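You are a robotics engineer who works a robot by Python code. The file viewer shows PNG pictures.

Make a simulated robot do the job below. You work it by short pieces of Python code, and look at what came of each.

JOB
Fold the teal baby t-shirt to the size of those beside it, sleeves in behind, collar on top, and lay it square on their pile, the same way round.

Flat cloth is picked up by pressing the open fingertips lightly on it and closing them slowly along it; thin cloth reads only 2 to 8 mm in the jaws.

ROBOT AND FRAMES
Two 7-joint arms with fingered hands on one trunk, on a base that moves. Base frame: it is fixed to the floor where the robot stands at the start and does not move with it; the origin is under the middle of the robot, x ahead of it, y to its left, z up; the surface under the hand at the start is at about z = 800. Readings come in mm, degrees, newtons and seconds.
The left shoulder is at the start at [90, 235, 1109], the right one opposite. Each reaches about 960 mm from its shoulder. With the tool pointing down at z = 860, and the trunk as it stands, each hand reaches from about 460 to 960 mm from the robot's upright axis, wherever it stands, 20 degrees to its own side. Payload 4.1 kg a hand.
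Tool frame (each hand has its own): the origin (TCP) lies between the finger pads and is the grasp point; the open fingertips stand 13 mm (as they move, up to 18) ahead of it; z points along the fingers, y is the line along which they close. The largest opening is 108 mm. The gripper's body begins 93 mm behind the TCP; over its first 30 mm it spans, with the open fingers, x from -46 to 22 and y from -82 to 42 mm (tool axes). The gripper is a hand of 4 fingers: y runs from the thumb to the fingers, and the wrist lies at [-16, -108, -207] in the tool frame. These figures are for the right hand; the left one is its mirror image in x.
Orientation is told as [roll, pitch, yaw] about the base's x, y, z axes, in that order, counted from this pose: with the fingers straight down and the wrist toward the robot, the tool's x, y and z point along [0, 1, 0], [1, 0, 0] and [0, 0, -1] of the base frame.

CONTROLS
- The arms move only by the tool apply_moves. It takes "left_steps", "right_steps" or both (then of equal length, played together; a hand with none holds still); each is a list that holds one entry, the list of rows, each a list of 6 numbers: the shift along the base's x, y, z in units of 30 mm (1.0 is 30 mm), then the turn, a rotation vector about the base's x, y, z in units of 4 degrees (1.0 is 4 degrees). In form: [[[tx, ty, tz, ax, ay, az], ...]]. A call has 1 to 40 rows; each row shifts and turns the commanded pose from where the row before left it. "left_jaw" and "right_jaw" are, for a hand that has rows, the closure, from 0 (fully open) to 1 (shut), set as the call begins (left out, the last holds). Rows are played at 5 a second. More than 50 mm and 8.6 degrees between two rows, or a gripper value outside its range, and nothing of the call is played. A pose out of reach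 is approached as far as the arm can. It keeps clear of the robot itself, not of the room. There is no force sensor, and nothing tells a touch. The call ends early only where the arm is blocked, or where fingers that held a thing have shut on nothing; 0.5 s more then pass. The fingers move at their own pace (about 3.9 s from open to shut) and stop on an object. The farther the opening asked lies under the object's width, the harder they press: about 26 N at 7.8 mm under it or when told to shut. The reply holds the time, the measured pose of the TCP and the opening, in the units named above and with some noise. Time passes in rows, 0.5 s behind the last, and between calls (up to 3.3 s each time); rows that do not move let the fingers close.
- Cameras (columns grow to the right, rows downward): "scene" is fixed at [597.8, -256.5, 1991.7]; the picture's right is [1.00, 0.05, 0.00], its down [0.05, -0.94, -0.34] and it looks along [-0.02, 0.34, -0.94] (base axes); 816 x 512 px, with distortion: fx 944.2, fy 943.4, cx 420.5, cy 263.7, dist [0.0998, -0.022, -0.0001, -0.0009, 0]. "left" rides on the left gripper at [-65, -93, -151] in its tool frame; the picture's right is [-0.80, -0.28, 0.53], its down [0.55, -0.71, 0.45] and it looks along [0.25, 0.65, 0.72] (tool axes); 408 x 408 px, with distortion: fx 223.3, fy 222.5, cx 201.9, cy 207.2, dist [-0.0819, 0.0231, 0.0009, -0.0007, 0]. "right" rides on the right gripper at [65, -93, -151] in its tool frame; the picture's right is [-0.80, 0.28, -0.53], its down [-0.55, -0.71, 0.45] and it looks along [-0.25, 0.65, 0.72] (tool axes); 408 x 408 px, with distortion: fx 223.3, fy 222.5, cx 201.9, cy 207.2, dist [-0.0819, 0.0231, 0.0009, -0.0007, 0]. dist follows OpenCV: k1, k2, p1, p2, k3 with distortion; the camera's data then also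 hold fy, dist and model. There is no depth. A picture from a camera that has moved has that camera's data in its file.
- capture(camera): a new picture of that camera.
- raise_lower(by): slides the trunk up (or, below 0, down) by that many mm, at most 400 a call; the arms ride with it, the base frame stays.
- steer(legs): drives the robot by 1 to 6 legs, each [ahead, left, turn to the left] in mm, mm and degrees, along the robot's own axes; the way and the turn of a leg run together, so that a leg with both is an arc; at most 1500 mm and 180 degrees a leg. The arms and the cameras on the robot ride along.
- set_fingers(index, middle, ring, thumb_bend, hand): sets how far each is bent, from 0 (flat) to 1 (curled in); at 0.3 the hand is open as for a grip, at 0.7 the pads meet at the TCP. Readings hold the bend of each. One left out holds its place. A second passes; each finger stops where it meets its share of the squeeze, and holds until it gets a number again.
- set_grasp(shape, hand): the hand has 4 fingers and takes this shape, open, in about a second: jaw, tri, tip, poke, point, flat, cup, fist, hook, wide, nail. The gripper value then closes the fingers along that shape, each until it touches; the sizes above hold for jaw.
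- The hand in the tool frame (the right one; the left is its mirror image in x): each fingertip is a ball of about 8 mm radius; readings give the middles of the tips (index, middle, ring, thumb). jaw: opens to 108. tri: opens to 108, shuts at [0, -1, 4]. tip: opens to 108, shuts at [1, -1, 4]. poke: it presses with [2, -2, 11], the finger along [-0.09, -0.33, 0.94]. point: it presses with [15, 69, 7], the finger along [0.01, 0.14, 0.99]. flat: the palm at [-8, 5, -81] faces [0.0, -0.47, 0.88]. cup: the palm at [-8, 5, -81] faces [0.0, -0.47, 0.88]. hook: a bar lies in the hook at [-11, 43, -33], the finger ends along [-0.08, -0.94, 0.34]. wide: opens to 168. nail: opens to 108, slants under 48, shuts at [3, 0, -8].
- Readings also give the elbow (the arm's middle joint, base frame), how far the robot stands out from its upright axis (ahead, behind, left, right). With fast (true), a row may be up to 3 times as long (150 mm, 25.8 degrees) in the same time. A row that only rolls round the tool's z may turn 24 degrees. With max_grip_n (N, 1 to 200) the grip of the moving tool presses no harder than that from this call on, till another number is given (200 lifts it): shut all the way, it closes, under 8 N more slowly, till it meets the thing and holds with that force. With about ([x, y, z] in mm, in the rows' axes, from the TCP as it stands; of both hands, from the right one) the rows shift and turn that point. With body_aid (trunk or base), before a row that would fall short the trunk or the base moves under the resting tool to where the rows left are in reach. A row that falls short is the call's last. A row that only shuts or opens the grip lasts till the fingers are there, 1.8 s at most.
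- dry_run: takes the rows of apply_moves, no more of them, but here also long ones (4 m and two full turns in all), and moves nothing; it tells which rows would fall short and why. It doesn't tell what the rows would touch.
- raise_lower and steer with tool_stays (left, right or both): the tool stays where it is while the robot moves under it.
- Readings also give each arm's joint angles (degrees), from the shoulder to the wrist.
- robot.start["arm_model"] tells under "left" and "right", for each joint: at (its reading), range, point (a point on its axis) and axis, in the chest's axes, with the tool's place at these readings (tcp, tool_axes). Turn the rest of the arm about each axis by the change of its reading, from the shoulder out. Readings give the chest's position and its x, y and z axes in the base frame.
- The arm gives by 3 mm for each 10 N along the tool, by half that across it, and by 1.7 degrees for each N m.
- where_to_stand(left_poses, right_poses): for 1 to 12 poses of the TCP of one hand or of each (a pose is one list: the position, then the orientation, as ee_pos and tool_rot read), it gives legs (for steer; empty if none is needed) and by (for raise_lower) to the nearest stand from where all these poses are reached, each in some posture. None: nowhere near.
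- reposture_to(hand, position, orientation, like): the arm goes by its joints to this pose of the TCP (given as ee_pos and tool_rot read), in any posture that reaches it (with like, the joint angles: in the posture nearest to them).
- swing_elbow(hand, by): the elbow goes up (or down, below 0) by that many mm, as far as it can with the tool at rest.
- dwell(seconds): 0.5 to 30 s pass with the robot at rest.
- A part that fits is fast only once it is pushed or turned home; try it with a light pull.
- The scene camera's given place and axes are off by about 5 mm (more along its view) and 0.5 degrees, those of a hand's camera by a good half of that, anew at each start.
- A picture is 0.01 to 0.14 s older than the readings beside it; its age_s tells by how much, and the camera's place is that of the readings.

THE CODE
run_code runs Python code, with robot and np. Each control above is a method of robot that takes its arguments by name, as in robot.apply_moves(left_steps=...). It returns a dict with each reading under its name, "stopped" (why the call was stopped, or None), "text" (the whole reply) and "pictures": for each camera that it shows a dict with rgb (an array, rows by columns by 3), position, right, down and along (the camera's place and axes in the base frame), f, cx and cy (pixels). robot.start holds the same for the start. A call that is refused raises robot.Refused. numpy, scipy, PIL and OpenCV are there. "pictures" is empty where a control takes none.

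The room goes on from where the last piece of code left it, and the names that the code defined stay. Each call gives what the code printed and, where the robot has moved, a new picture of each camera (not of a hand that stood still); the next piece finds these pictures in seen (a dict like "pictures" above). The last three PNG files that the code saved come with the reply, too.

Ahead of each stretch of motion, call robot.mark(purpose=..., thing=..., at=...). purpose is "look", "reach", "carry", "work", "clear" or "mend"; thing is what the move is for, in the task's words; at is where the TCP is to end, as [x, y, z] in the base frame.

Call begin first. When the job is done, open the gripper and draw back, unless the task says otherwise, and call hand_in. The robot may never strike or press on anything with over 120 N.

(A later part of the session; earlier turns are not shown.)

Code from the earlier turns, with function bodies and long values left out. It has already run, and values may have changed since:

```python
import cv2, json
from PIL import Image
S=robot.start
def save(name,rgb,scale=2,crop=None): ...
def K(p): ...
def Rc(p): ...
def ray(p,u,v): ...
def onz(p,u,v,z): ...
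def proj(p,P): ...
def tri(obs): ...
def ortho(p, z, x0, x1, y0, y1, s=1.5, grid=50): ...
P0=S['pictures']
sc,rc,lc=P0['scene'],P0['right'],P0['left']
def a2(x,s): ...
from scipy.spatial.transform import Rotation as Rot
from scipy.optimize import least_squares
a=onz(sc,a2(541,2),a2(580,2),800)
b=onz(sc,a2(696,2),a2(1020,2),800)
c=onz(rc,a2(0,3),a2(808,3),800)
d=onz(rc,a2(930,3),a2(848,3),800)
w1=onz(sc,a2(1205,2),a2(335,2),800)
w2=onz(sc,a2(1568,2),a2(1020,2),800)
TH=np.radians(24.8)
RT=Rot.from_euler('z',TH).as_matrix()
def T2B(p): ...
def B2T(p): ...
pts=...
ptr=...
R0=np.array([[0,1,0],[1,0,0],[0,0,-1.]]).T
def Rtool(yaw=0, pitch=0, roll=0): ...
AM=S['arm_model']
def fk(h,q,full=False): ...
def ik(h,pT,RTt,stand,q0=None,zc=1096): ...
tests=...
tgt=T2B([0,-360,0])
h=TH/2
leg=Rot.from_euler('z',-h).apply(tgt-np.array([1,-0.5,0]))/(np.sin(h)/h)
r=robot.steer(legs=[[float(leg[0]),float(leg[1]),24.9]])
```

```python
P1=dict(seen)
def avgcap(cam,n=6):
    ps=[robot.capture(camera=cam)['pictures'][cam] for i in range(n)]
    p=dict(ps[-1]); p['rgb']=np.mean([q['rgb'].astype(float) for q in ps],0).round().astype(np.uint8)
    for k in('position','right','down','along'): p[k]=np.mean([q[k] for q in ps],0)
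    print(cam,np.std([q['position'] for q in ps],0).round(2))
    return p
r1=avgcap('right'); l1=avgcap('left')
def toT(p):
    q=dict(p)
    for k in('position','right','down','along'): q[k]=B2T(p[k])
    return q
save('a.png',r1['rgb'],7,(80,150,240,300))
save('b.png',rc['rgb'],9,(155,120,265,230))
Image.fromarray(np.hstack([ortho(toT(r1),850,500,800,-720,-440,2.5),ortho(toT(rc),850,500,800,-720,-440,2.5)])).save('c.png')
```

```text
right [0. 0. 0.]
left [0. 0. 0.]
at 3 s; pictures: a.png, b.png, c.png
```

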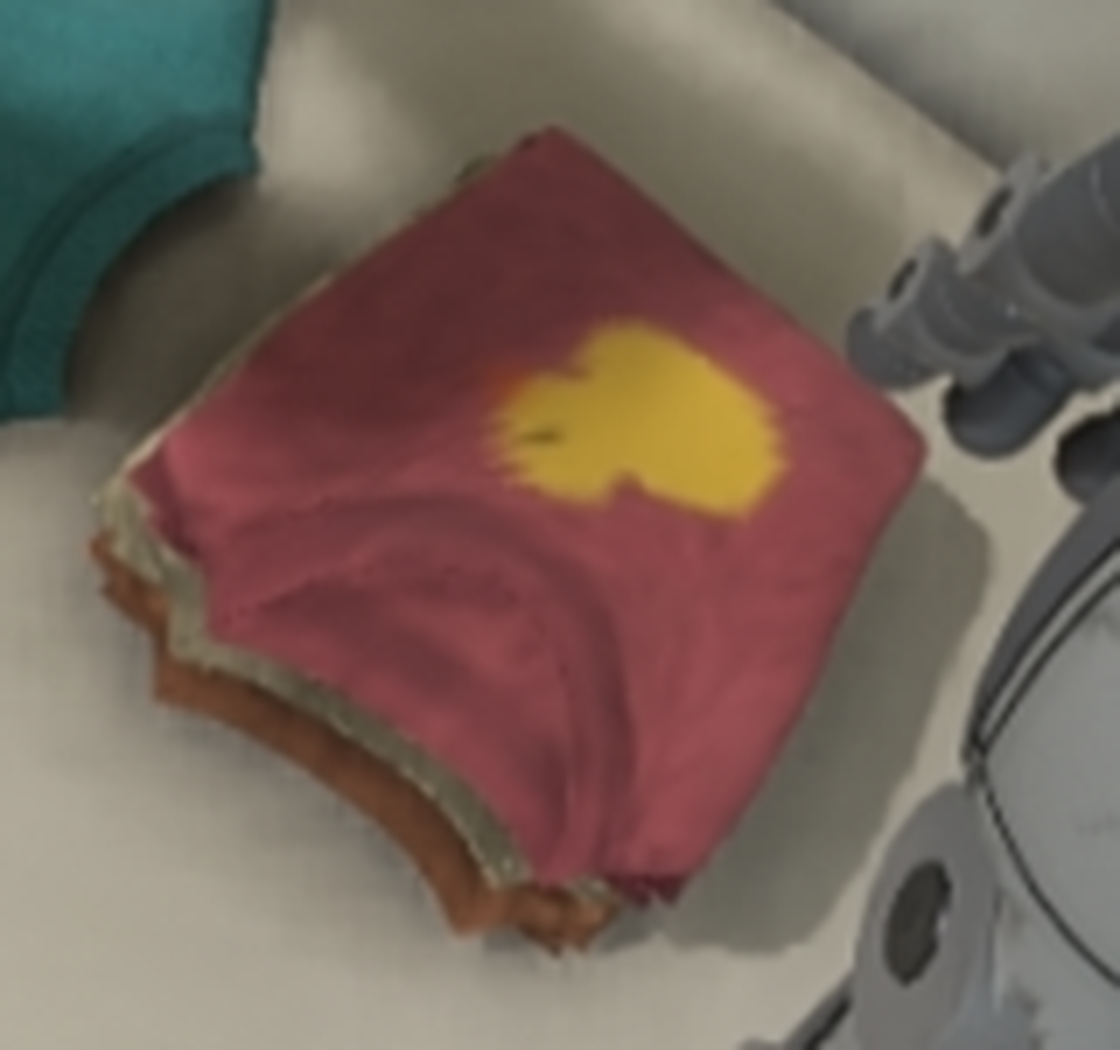

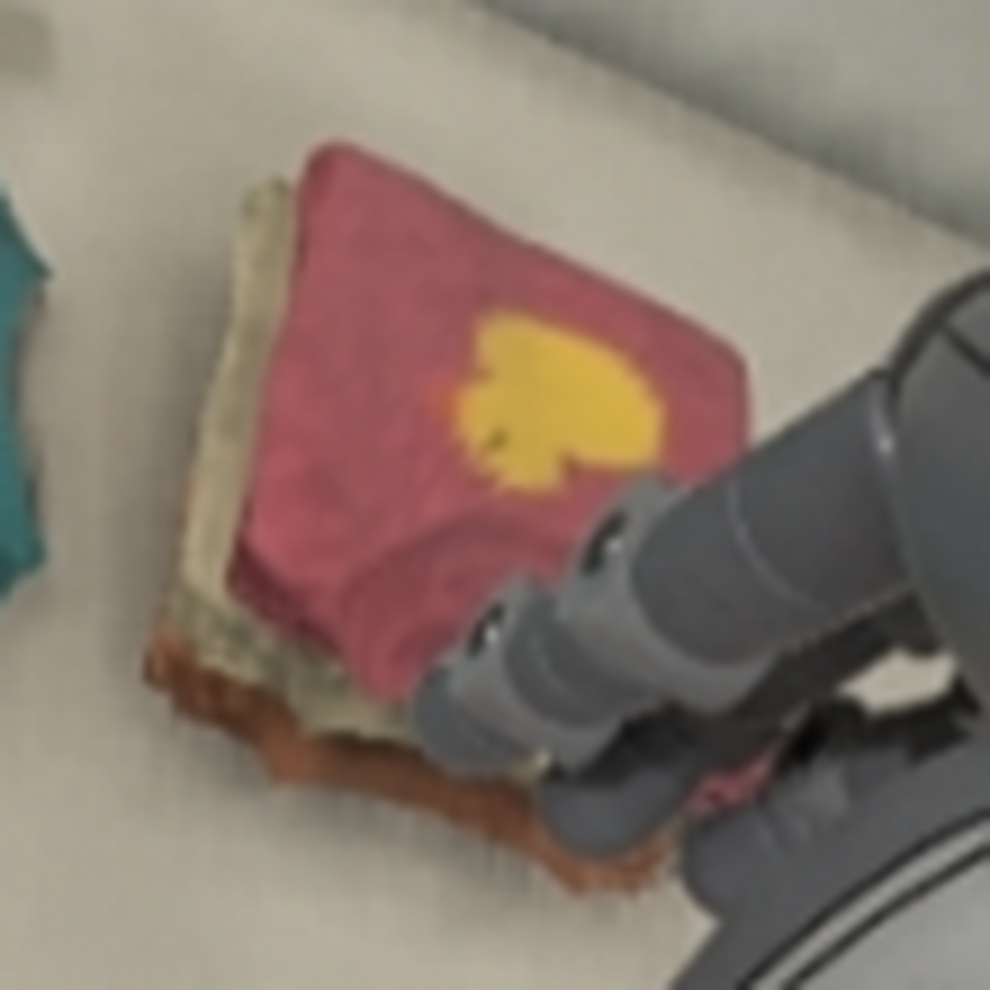

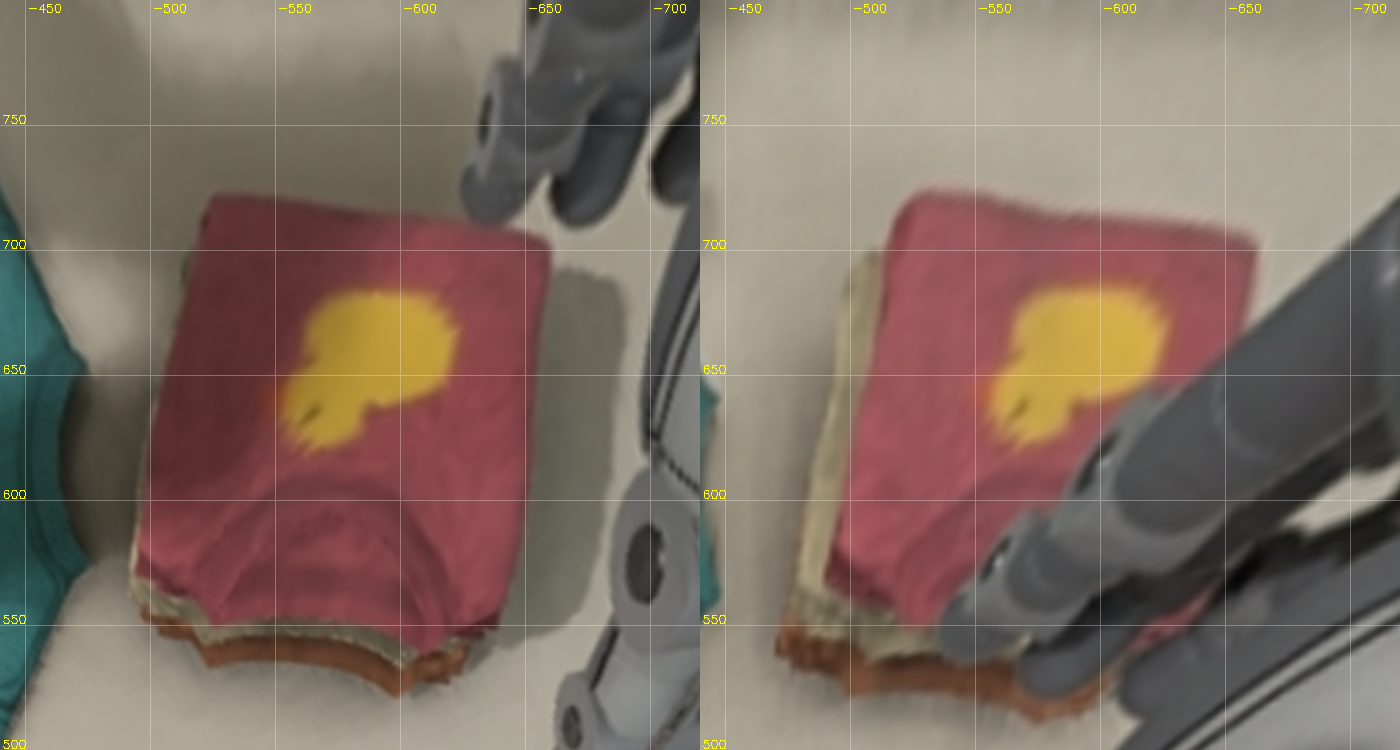

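```python
from scipy.spatial.transform import Slerp
from scipy.interpolate import CubicSpline, PchipInterpolator
def meas(r,h):
    return B2T(r[h+'_ee_pos']), RT.T@Rot.from_euler('xyz',r[h+'_tool_rot'],degrees=True).as_matrix()@R0
last=r
CMD={h:meas(r,h) for h in('left','right')}
def rows_for(h,poses):
    p0,Ra=CMD[h]; rows=[]
    for p,R in poses:
        rows.append([float(x) for x in np.r_[T2B(np.array(p)-p0)/30, T2B(Rot.from_matrix(R@Ra.T).as_rotvec(degrees=True))/4]]); p0,Ra=np.array(p,float),R
    return rows
def path(h,way,n,ease=True):
    # way: list of (pos,R); smooth curve from the commanded pose, n rows
    W=[CMD[h]]+[(np.array(p,float),R) for p,R in way]
    d=[max(np.linalg.norm(W[i+1][0]-W[i][0]),2.5*np.degrees(Rot.from_matrix(W[i+1][1]@W[i][1].T).magnitude()),1e-3) for i in range(len(W)-1)]
    s=np.r_[0,np.cumsum(d)]/np.sum(d)
    f=PchipInterpolator(s,np.array([w[0] for w in W])); sl=Slerp(s,Rot.from_matrix([w[1] for w in W]))
    t=np.arange(1,n+1)/n
    if ease: t=0.35*t+0.65*(3*t**2-2*t**3)
    t=np.clip(t,0,s[-1])
    return [(f(x),sl(x).as_matrix()) for x in t]
def tips(r,h):
    p,R=meas(r,h); return p+np.array(r[h+'_fingertips'])@R.T
def report(r):
    print('t',r['t'],'stopped',r['stopped'])
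    for h in('left','right'):
        p,R=meas(r,h)
        print(h,'pos',p.round(1),'err',(p-CMD[h][0]).round(1),'roterr',Rot.from_matrix(R@CMD[h][1].T).as_rotvec(degrees=True).round(1),'w',r[h+'_width'],'bend',r[h+'_bend'],'q',r[h+'_joint angles'])
        print('   tips tool',r[h+'_fingertips'],'\n   tips table',tips(r,h).round(1).tolist())
def go(L=None,Rr=None,lj=None,rj=None,dry=False,**kw):
    global last
    a=dict(kw)
    if L is not None: a['left_steps']=[rows_for('left',L)]
    if Rr is not None: a['right_steps']=[rows_for('right',Rr)]
    if dry:
        print(robot.dry_run(**{k:v for k,v in a.items() if k.endswith('steps')})['text'][:900]); return
    if lj is not None: a['left_jaw']=float(lj)
    if rj is not None: a['right_jaw']=float(rj)
    r=robot.apply_moves(**a); last=r
    if L is not None: CMD['left']=(np.array(L[-1][0],float),L[-1][1])
    if Rr is not None: CMD['right']=(np.array(Rr[-1][0],float),Rr[-1][1])
    report(r); return r
def mark(purpose,thing,p): robot.mark(purpose=purpose,thing=thing,at=[float(round(x,1)) for x in T2B(p)])
print(CMD)
L=path('left',[((735,-143,900),Rtool()),((754,-145,842),Rtool())],16)
Rr=path('right',[((760,-410,915),Rtool()),((808,-368,842),Rtool())],16)
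go(L,Rr,dry=True)
```

```text
{'left': (array([ 621.34124708, -136.51239751, 1047.3       ]), array([[ 0.00349674,  0.99998782, -0.00348453],
       [ 0.99999236, -0.00349063,  0.0017575 ],
       [ 0.00174532, -0.00349065, -0.99999238]])), 'right': (array([ 511.53881886, -592.28834768, 1011.7       ]), array([[ 1.74532837e-03,  9.99992385e-01, -3.49064610e-03],
       [ 9.99998477e-01, -1.74531773e-03,  6.09233293e-06],
       [-1.08420217e-19, -3.49065142e-03, -9.99993908e-01]]))}
every row is in reach
left fingertips at the last pose, as now bent (base frame): [[803.0, 202.0, 839.0], [796.0, 220.0, 839.0], [788.0, 236.0, 843.0], [685.0, 166.0, 841.0]]
right fingertips at the last pose, as now bent (base frame): [[938.0, 39.0, 839.0], [947.0, 22.0, 839.0], [954.0, 5.0, 843.0], [834.0, -27.0, 841.0]]
at 3 s; pictures: scene
```

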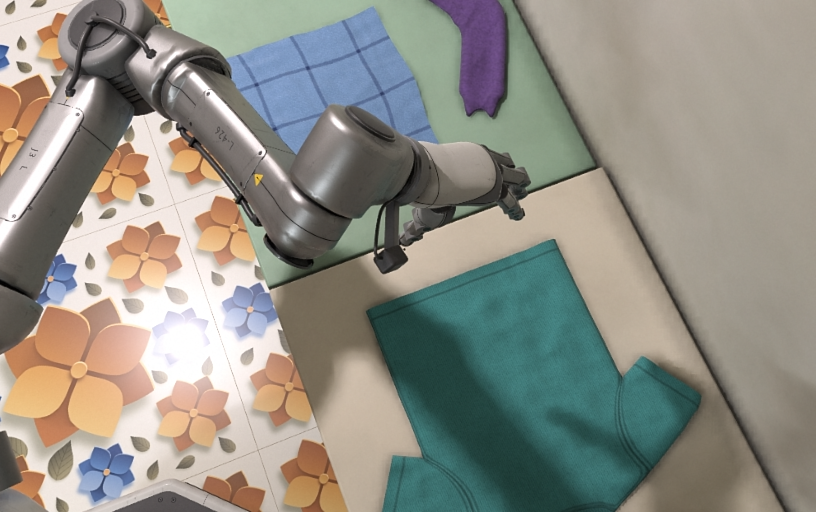

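```python
mark('reach','far side and sleeve of the teal t-shirt',(808,-368,842))
r=go(L,Rr,lj=0.72,rj=0.72)
P2={c:avgcap(c,4) for c in('scene','left','right')}
save('a.png',P2['left']['rgb'],3); save('b.png',P2['right']['rgb'],3); save('c.png',P2['scene']['rgb'],2)
r2=r
```

```text
t 7.0 stopped None
left pos [ 752.3 -143.6  842.3] err [-1.7  1.4  0.3] roterr [ 0.   0.1 -0.2] w 29.2 bend [0.59, 0.59, 0.59, 0.6] q [57.9, 49.5, -54.9, 97.9, 43.6, -73.6, 58.4]
   tips tool [[-8.6, 22.1, 3.5], [9.4, 22.5, 5.5], [27.3, 23.6, 0.0], [1.1, -22.9, 3.0]] 
   tips table [[774.3, -152.3, 838.8], [774.8, -134.3, 836.8], [775.9, -116.4, 842.3], [729.4, -142.4, 839.3]]
right pos [ 806.8 -368.1  843.4] err [-1.2 -0.1  1.4] roterr [-0.1  0.  -0.1] w 31.6 bend [0.59, 0.58, 0.59, 0.58] q [76.7, 21.6, -52.3, 53.6, -136.0, 70.5, -135.6]
   tips tool [[8.9, 23.0, 4.3], [-10.7, 22.7, 4.0], [-27.2, 23.0, -0.7], [-0.2, -24.1, 3.1]] 
   tips table [[829.8, -359.2, 839.1], [829.5, -378.8, 839.4], [829.8, -395.3, 844.1], [782.7, -368.2, 840.3]]
scene [0. 0. 0.]
left [0. 0. 0.]
right [0. 0. 0.]
at 7 s; pictures: scene, right, left, a.png, b.png, c.png
```

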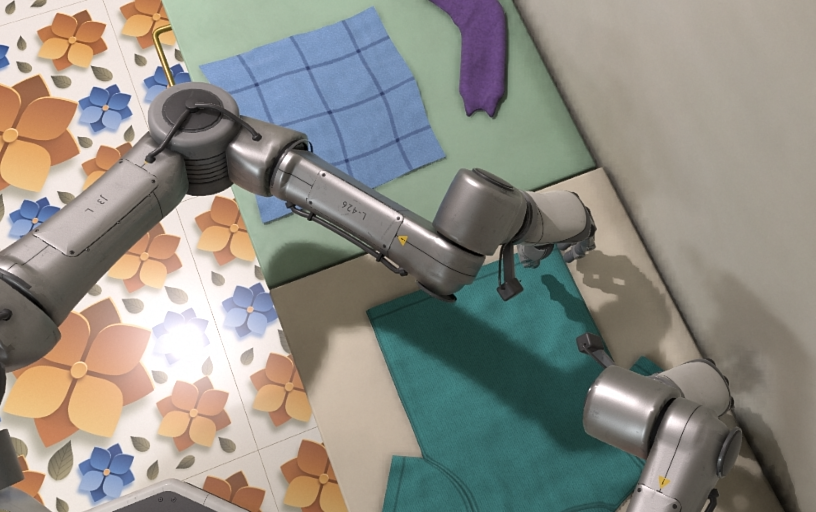

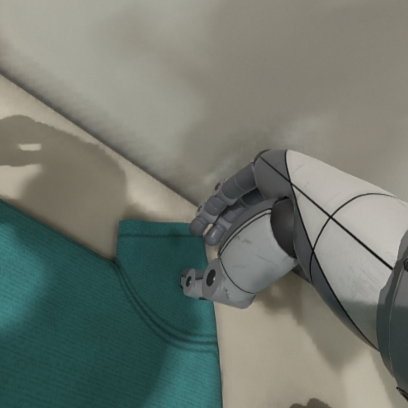

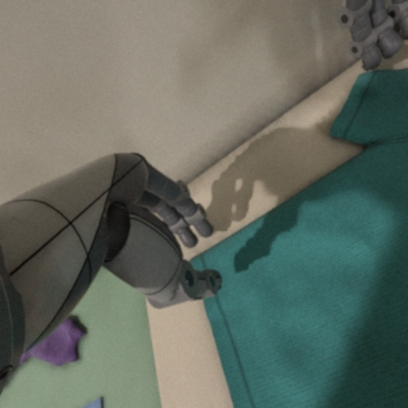

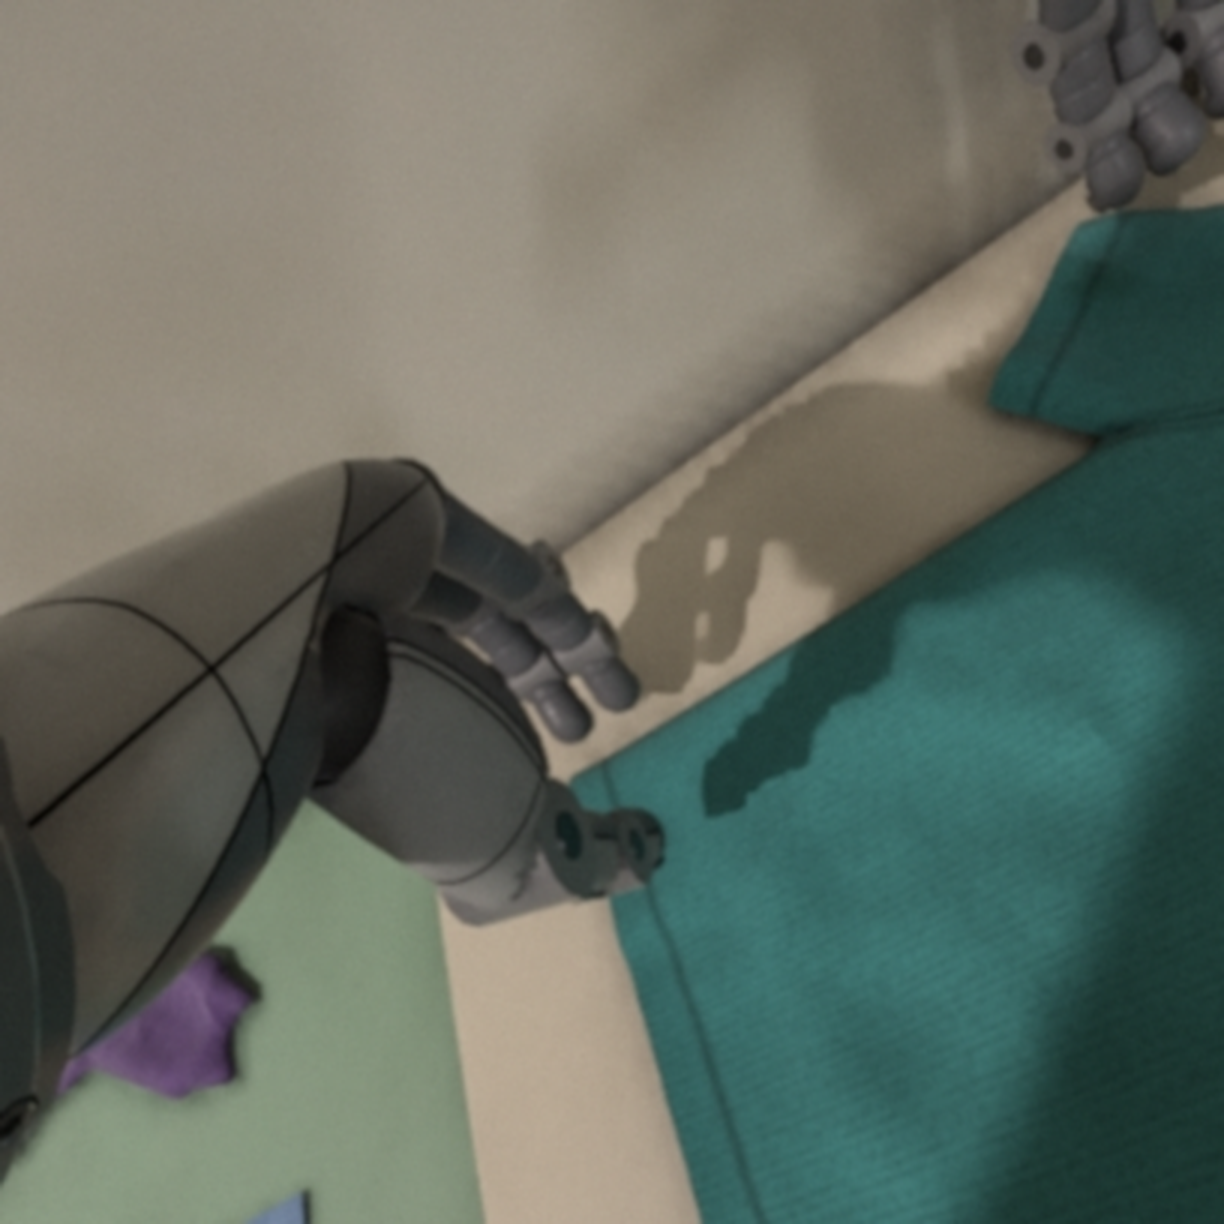

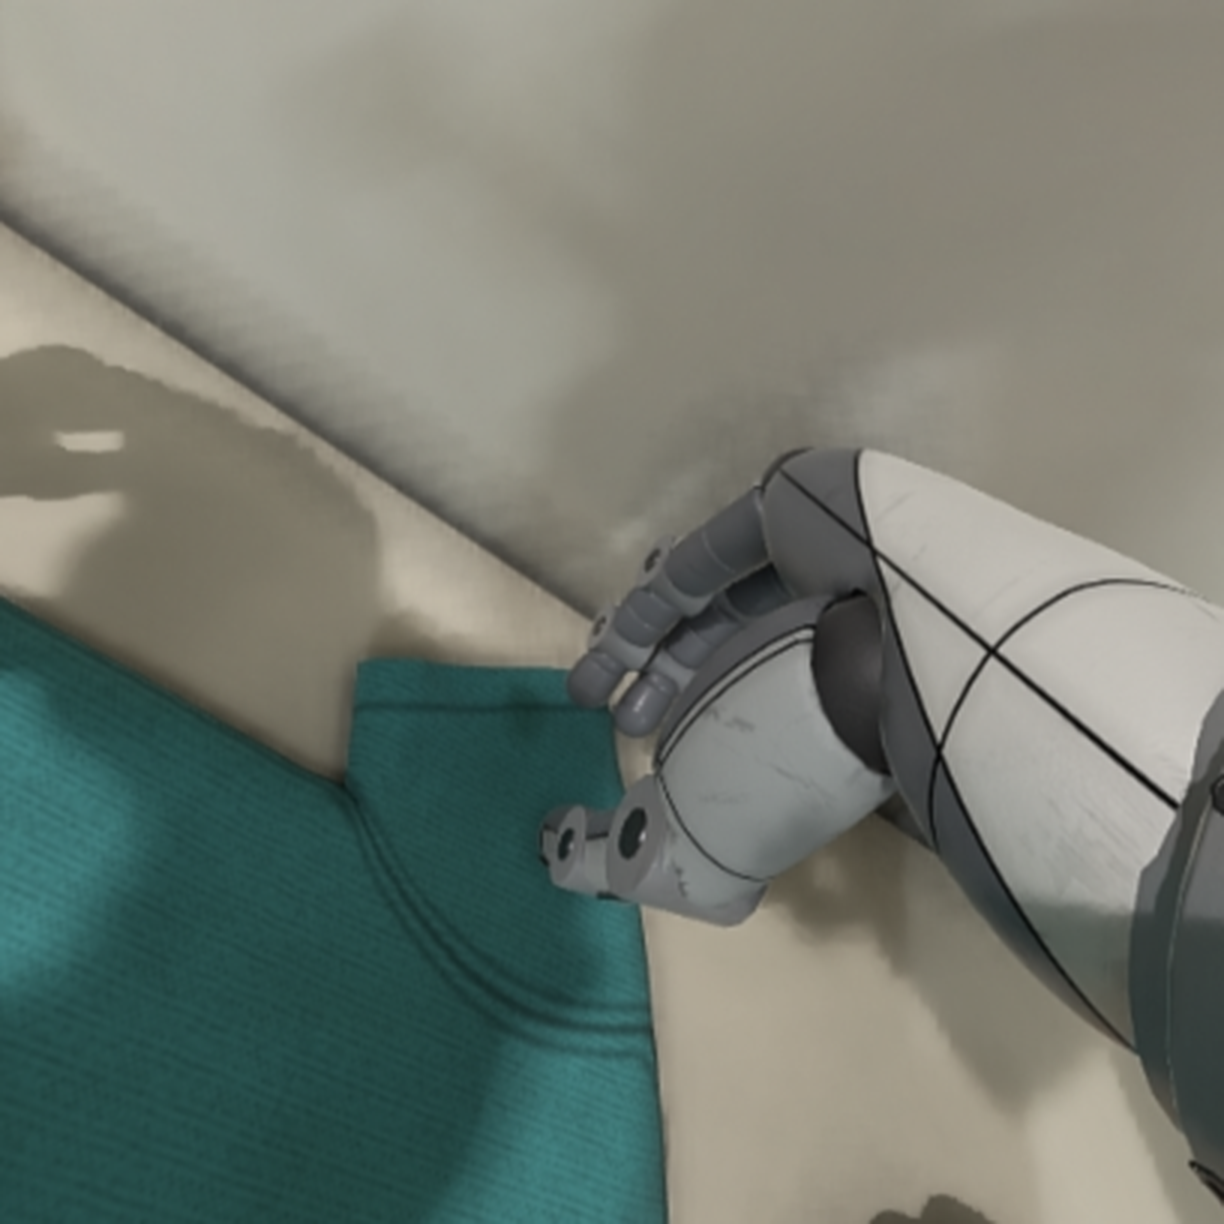

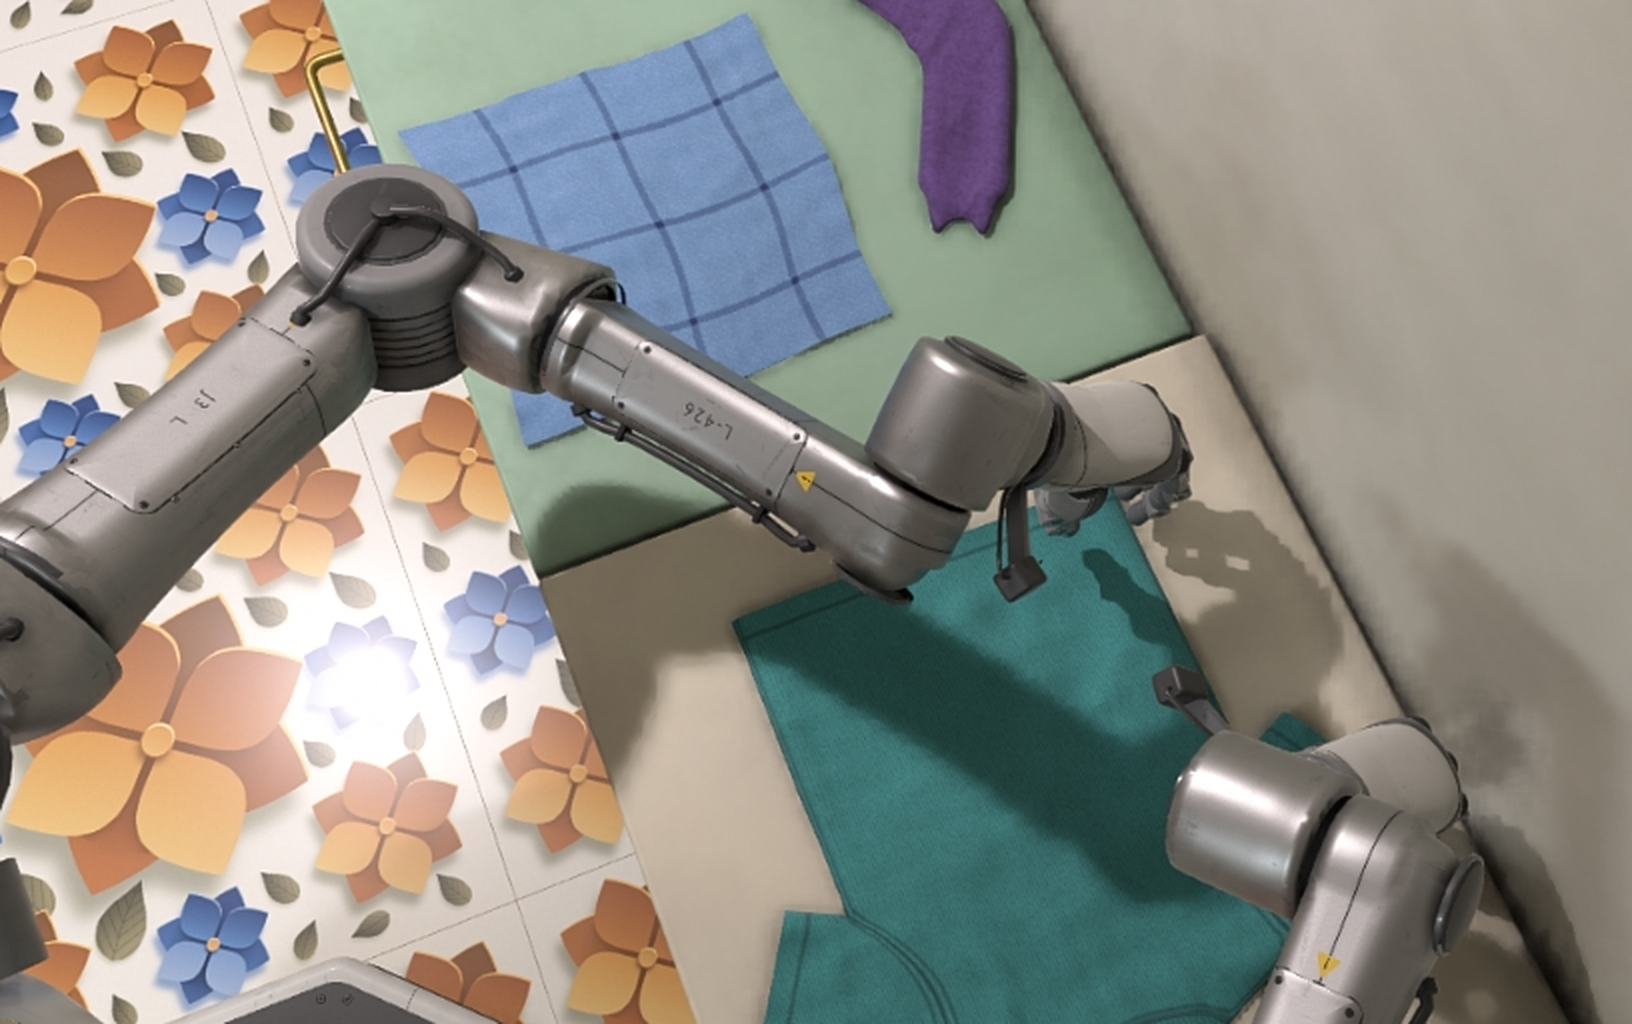

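```python
save('a.png',l1['rgb'],3); save('b.png',r1['rgb'],3)
def over(p,pts,name,s=3,crop=None):
    im=cv2.resize(np.ascontiguousarray(p['rgb']),None,fx=s,fy=s,interpolation=cv2.INTER_CUBIC)
    for u,v in proj(toT(p),pts): cv2.circle(im,(int((u+.5)*s-.5),int((v+.5)*s-.5)),3,(255,0,0),-1)
    if crop: im=im[crop[1]*s:crop[3]*s,crop[0]*s:crop[2]*s]
    if name: Image.fromarray(im).save(name)
    return im
Image.fromarray(np.hstack([over(P2['left'],tips(r2,'left'),None,8,(160,190,240,310)),over(P2['right'],tips(r2,'right'),None,8,(165,190,245,310))])).save('c.png')
```

```text
at 7 s; pictures: a.png, b.png, c.png
```

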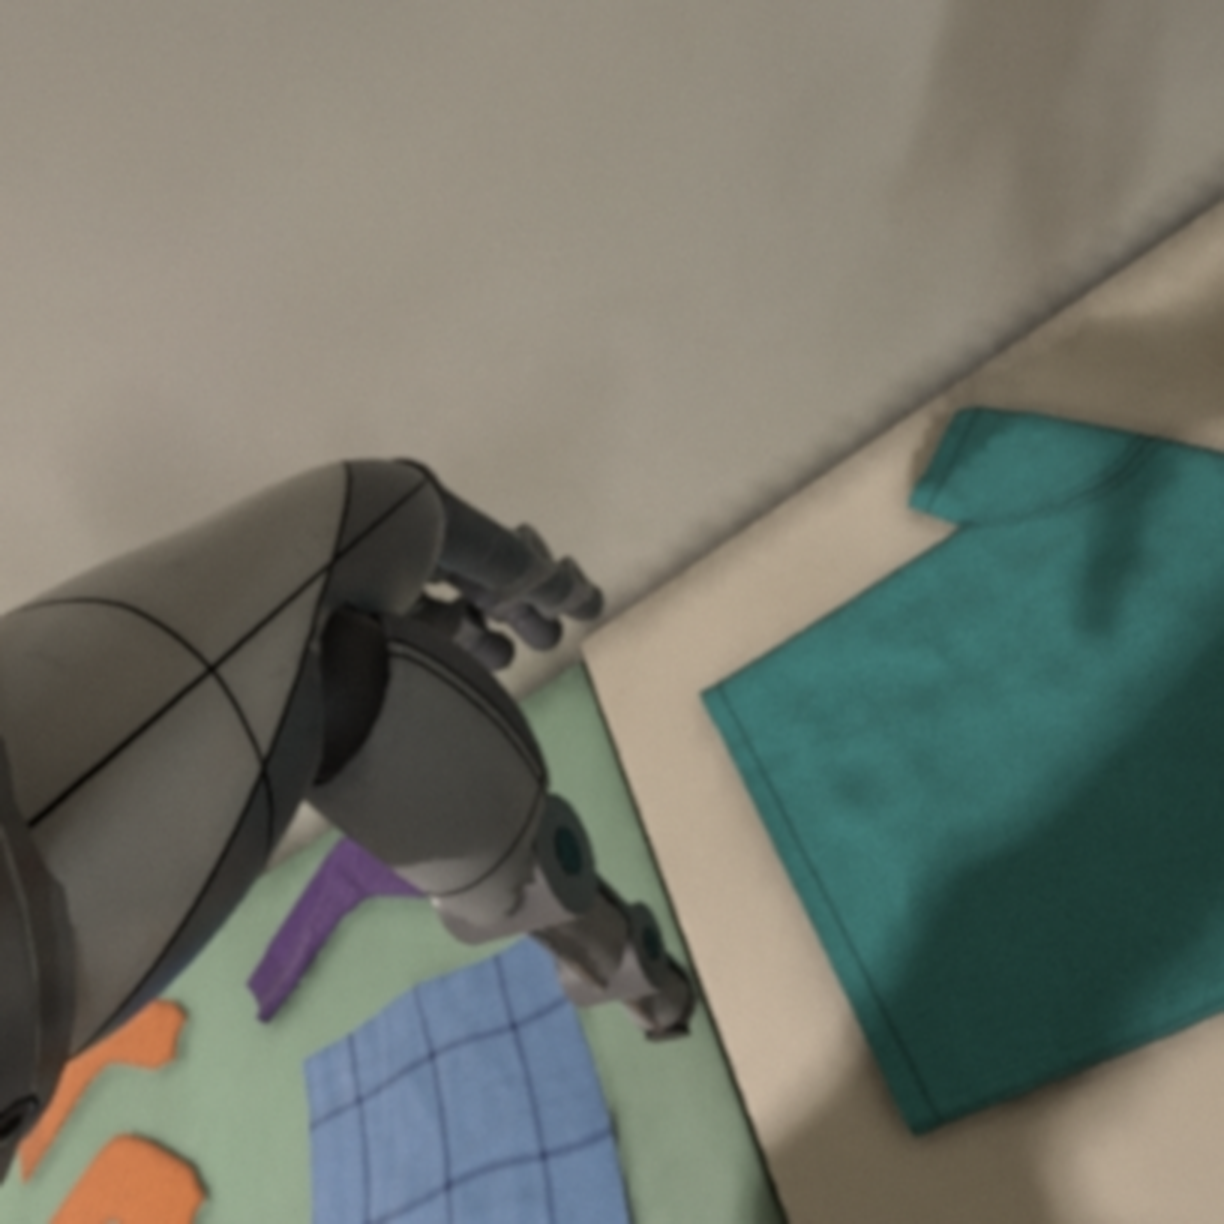

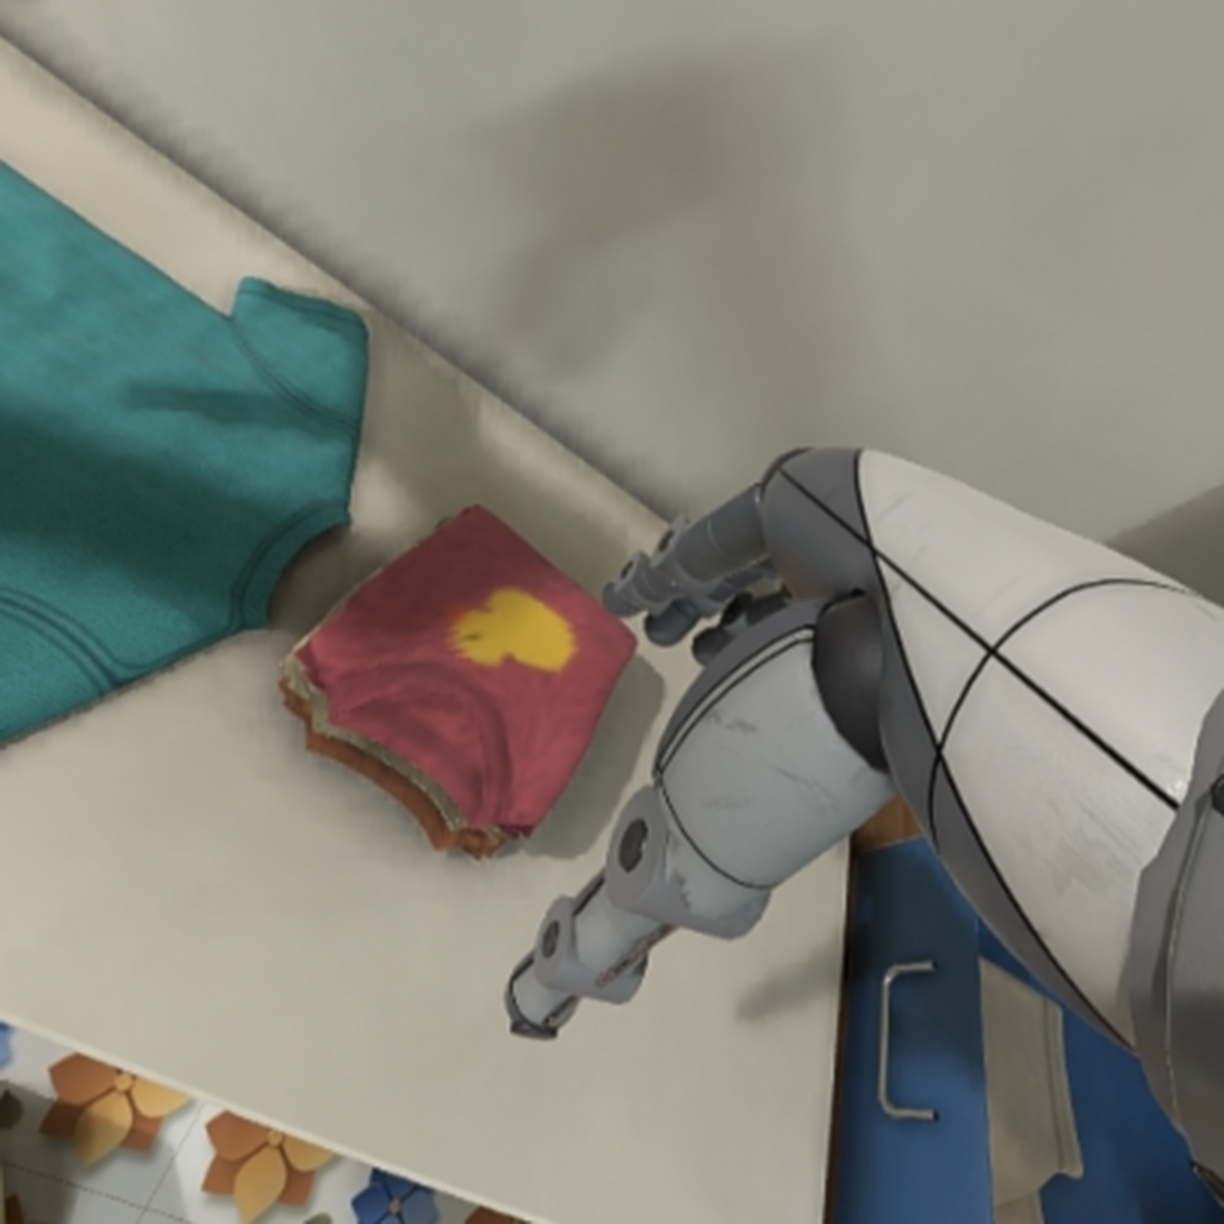

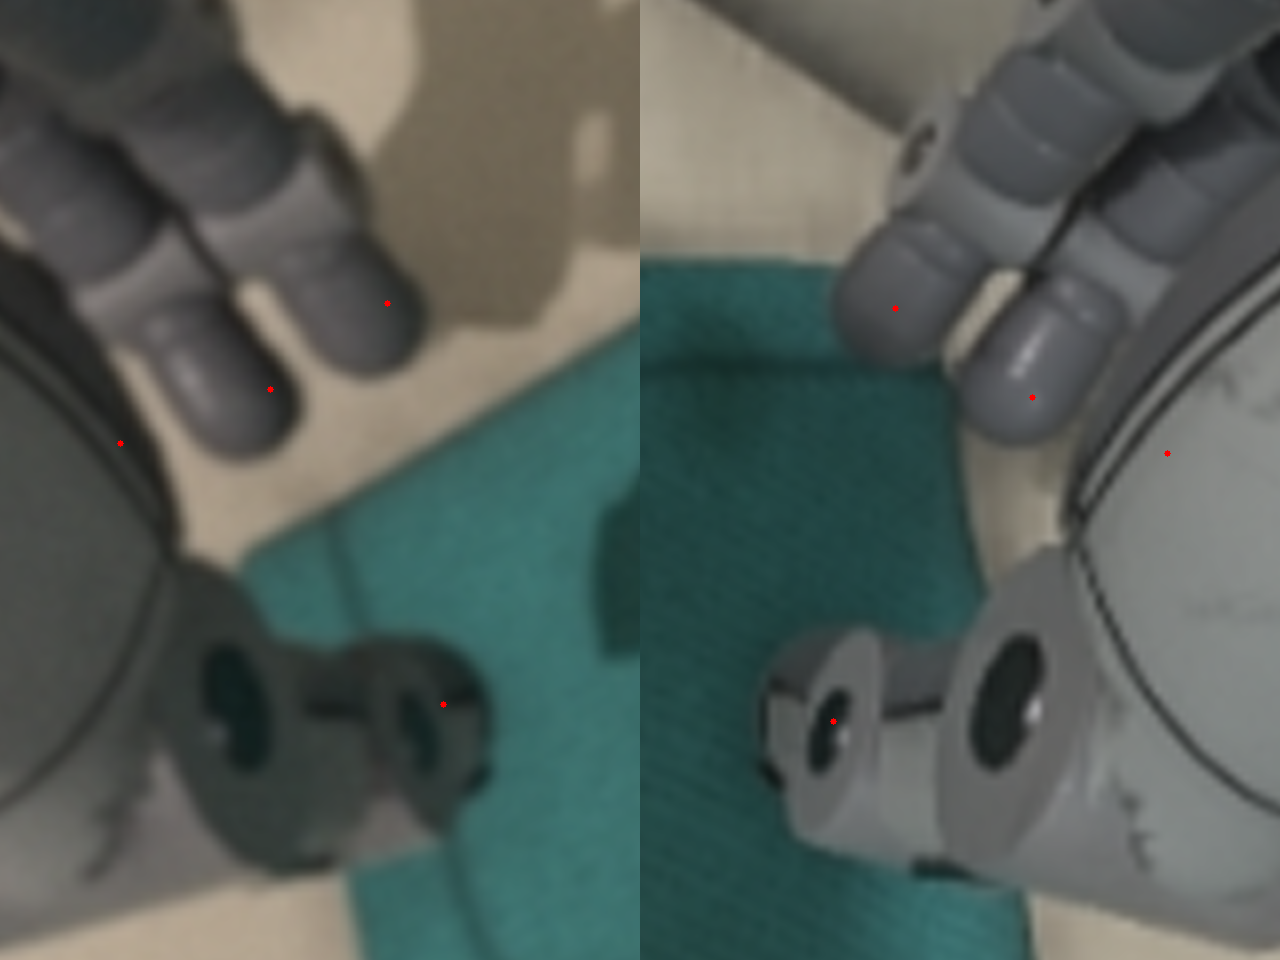

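```python
views={'s0':('scene',sc,2),'l0':('left',lc,3),'r0':('right',rc,3),'l1':('left',l1,3),'r1':('right',r1,3),'l2':('left',P2['left'],3),'r2':('right',P2['right'],3)}
obs={'near hem':{'s0':(732,623),'l1':(917,1137)},
'far hem':{'s0':(1110,478),'l0':(760,698),'l1':(700,693),'l2':(571,778)},
'far pit':{'s0':(1245,753),'l0':(925,465),'r0':(293,295),'l1':(960,526),'r1':(231,317),'l2':(1098,439),'r2':(345,783)},
'far sl low':{'s0':(1284,712),'l0':(873,467),'r0':(284,256),'l1':(908,505),'r1':(242,277),'l2':(987,404),'r2':(359,660)},
'far sl up':{'s0':(1403,793),'l0':(875,380),'r0':(383,263),'l1':(958,409),'r1':(366,318),'l2':(1078,225)},
'near pit':{'s0':(846,914),'r0':(216,611)},'near sl low':{'s0':(786,910),'r0':(169,664)},
'far neck':{'l0':(1187,321),'r0':(481,451),'r1':(351,523)},'near neck':{'r0':(480,546),'r1':(268,626)},'near sl up':{'r0':(311,771)},
'far sh':{'s0':(1299,943),'r2':(652,1028),'r0':(432,368)}}
del obs['far sh']['r0']
names=list(obs)
def adj(p,x):
    q=dict(p); R=Rc(p); R2=Rot.from_rotvec(x[3:],degrees=True).as_matrix()@R
    q['position']=np.array(p['position'])+R.T@x[:3]; q['right'],q['down'],q['along']=R2; return q
tipobs=[('l2',tips(r2,'left')[0],(160+a2(366,8),190+a2(316,8))),('l2',tips(r2,'left')[1],(160+a2(241,8),190+a2(402,8))),
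        ('r2',tips(r2,'right')[0],(165+a2(894-640,8),190+a2(309,8))),('r2',tips(r2,'right')[1],(165+a2(1018-640,8),190+a2(386,8)))]
ci={'scene':0,'left':6,'right':12}
def res(x,ret=False):
    out=[]; V={k:toT(adj(p,x[ci[c]:ci[c]+6])) for k,(c,p,s) in views.items()}
    for i,n in enumerate(names):
        P=x[19+3*i:22+3*i]
        for k,(a,b) in obs[n].items():
            s=views[k][2]; e=proj(V[k],P)[0]-[a2(a,s),a2(b,s)]; out+=list(e/0.6)
            if ret: print(n,k,e.round(1))
        out.append((P[2]-x[18])/1.0)
    for k,P,uv in tipobs: out+=list((proj(V[k],P)[0]-uv)/1.0)
    out+=list(x[0:3]/[4,4,8])+list(x[3:6]/0.4)+list(x[6:9]/2.5)+list(x[9:12]/0.3)+list(x[12:15]/2.5)+list(x[15:18]/0.3)+[(x[18]-802)/10]
    return np.array(out)
x0=np.r_[np.zeros(18),802,np.concatenate([B2T(onz(views[k][1],a2(obs[n][k][0],views[k][2]),a2(obs[n][k][1],views[k][2]),802)) for n in names for k in [list(obs[n])[0]]])]
sol=least_squares(res,x0,loss='soft_l1'); X=sol.x; res(X,True)
print(X[:19].round(2), np.sqrt(np.linalg.inv(sol.jac.T@sol.jac)[18,18]))
for i,n in enumerate(names): print(n,X[19+3*i:22+3*i].round(1))
def cal(p,c): return toT(adj(p,X[ci[c]:ci[c]+6]))
```

```text
near hem s0 [ 0.1 -0.1]
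near hem l1 [0.1 0.1]
far hem s0 [-0.3 -0.1]
far hem l0 [-1.3  0.5]
far hem l1 [0.  0.1]
far hem l2 [ 0.7 -0.3]
far pit s0 [0.2 0.2]
far pit l0 [0.1 0.2]
far pit r0 [0.7 0.1]
far pit l1 [-0.5  0.1]
far pit r1 [-0.4 -0.7]
far pit l2 [ 0.6 -0.4]
far pit r2 [-0.6 -0.3]
far sl low s0 [-0.1  0.1]
far sl low l0 [-0.5 -0.2]
far sl low r0 [-0.3  0.3]
far sl low l1 [-0.   0.2]
far sl low r1 [0.1 0.6]
far sl low l2 [-0.8  0.1]
far sl low r2 [0.3 0.4]
far sl up s0 [ 0.2 -0.4]
far sl up l0 [-0.6  0.4]
far sl up r0 [0.3 0.4]
far sl up l1 [ 0.9 -0.3]
far sl up r1 [-0.5 -0.2]
far sl up l2 [0.2 0. ]
near pit s0 [ 0.1 -0.1]
near pit r0 [0.  0.3]
near sl low s0 [0.  0.1]
near sl low r0 [-0.1 -0.1]
far neck l0 [ 0.1 -0.2]
far neck r0 [ 0.2 -0.3]
far neck r1 [-0.3 -0. ]
near neck r0 [ 0.6 -0.1]
near neck r1 [-0.3 -0.1]
near sl up r0 [ 0. -0.]
far sh s0 [-0.3  0.1]
far sh r2 [ 0.1 -0.2]
[ 4.1000e-01 -4.5000e-01  3.9400e+00 -1.3000e-01 -1.0000e-02  2.9000e-01
  3.7200e+00 -3.0800e+00 -3.5700e+00  3.1000e-01  2.6000e-01  2.0000e-01
  2.2000e-01 -3.7000e-01 -7.6000e-01  2.3000e-01 -1.0000e-02  1.8000e-01
  8.0223e+02] 1.6631470875422032
near hem [ 505.8 -114.   802.2]
far hem [ 778.  -110.8  802.7]
far pit [ 781.3 -314.7  800.7]
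far sl low [ 814.7 -299.7  804.3]
far sl up [ 862.1 -372.9  802.3]
near pit [ 506.6 -316.8  802.4]
near sl low [ 472.6 -301.1  802.2]
far neck [ 688.5 -467.2  801.8]
near neck [ 597.9 -469.2  801.9]
near sl up [ 425.4 -376.5  802.2]
far sh [ 758.9 -433.5  802.3]
at 7 s; pictures: none, as the robot has not moved
```

```python
mark('reach','far side and sleeve of the teal t-shirt',(817,-365,812))
L=path('left',[((754.5,-142,824),Rtool()),((754.5,-142,812),Rtool())],7)
Rr=path('right',[((817,-365,823),Rtool()),((818,-365,811),Rtool())],7)
r=go(L,Rr)
```

```text
t 8.9 stopped None
left pos [ 752.5 -140.9  813.7] err [-2.   1.1  1.7] roterr [ 0.   0.1 -0.2] w 29.6 bend [0.59, 0.59, 0.59, 0.59] q [56.0, 48.9, -56.5, 96.4, 41.5, -70.6, 58.9]
   tips tool [[-8.6, 22.1, 3.5], [10.4, 22.0, 4.0], [27.3, 23.6, 0.0], [1.1, -22.9, 3.0]] 
   tips table [[774.5, -149.6, 810.2], [774.5, -130.6, 809.7], [776.2, -113.7, 813.7], [729.6, -139.7, 810.7]]
right pos [ 817.3 -363.9  814. ] err [-0.7  1.1  3. ] roterr [ 0.  -0.2 -0. ] w 32.0 bend [0.59, 0.59, 0.59, 0.58] q [75.8, 18.9, -53.0, 48.0, -136.9, 66.0, -137.0]
   tips tool [[8.9, 23.0, 4.3], [-10.7, 22.7, 4.0], [-27.2, 23.0, -0.7], [-0.2, -24.1, 3.1]] 
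   tips table [[840.3, -355.0, 809.8], [840.0, -374.6, 810.1], [840.2, -391.1, 814.8], [793.2, -364.1, 810.8]]
at 9 s; pictures: scene, right, left
```

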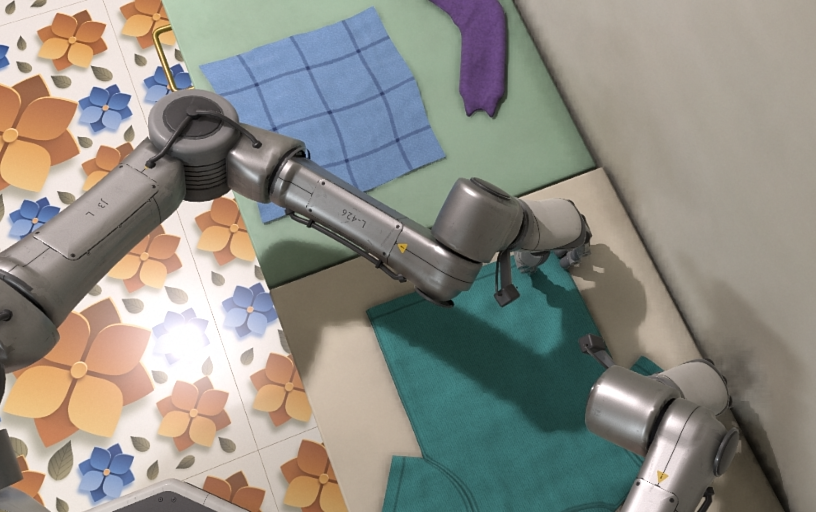

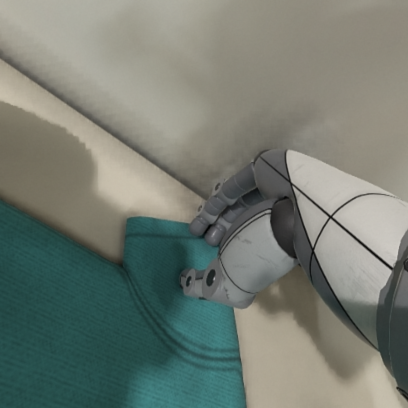

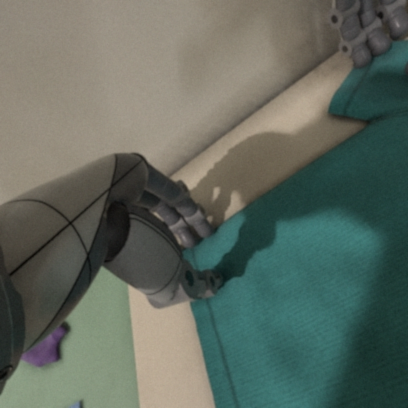

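```python
mark('work','pinch the far side and sleeve of the teal t-shirt',(804,-365,812))
def lin(h,p,R,n,hold=0):
    o=path(h,[(p,R)],n,ease=False); return o+[o[-1]]*hold
L=lin('left',(741,-142,811.7),Rtool(0,1.5),5,3)
Rr=lin('right',(803.5,-365,810.7),Rtool(0,1.5),5,3)
r=go(L,Rr,lj=1,rj=1)
def zoom(name='z.png',box=(140,170,290,340),s=5):
    ims=[]
    for c in('left','right'):
        p=robot.capture(camera=c)['pictures'][c]
        b=box if c=='left' else (408-box[2],box[1],408-box[0],box[3])
        im=np.asarray(Image.fromarray(p['rgb']).crop(b).resize(((b[2]-b[0])*s,(b[3]-b[1])*s),Image.LANCZOS)).astype(float)
        ims.append((255*(im/255)**0.7).astype(np.uint8))
    Image.fromarray(np.hstack(ims)).save(name)
zoom()
```

```text
t 11.0 stopped None
left pos [ 738.9 -141.2  815.1] err [-2.1  0.8  3.4] roterr [ 0.1 -0.1 -0.3] w 0.0 bend [0.7, 0.7, 0.72, 0.7] q [54.1, 50.2, -56.1, 100.4, 38.6, -70.9, 61.1]
   tips tool [[-12.6, 2.2, 4.0], [10.4, 5.6, 5.2], [27.5, 1.0, 0.3], [-1.1, -7.9, 3.2]] 
   tips table [[741.2, -153.8, 811.1], [744.7, -130.8, 810.1], [740.1, -113.7, 814.9], [731.1, -142.2, 811.7]]
right pos [ 802.1 -364.5  814.5] err [-1.4  0.5  3.8] roterr [0.1 0.1 0. ] w 0.0 bend [0.69, 0.71, 0.72, 0.7] q [74.5, 21.2, -54.4, 54.9, -138.2, 67.6, -132.7]
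   tips tool [[10.1, 2.6, 4.6], [-9.6, 4.0, 4.9], [-26.5, -0.4, 0.3], [2.0, -7.3, 4.4]] 
   tips table [[804.8, -354.3, 810.0], [806.2, -374.0, 809.7], [801.7, -391.0, 814.1], [794.9, -362.4, 809.9]]
at 11 s; pictures: scene, right, left, z.png
```

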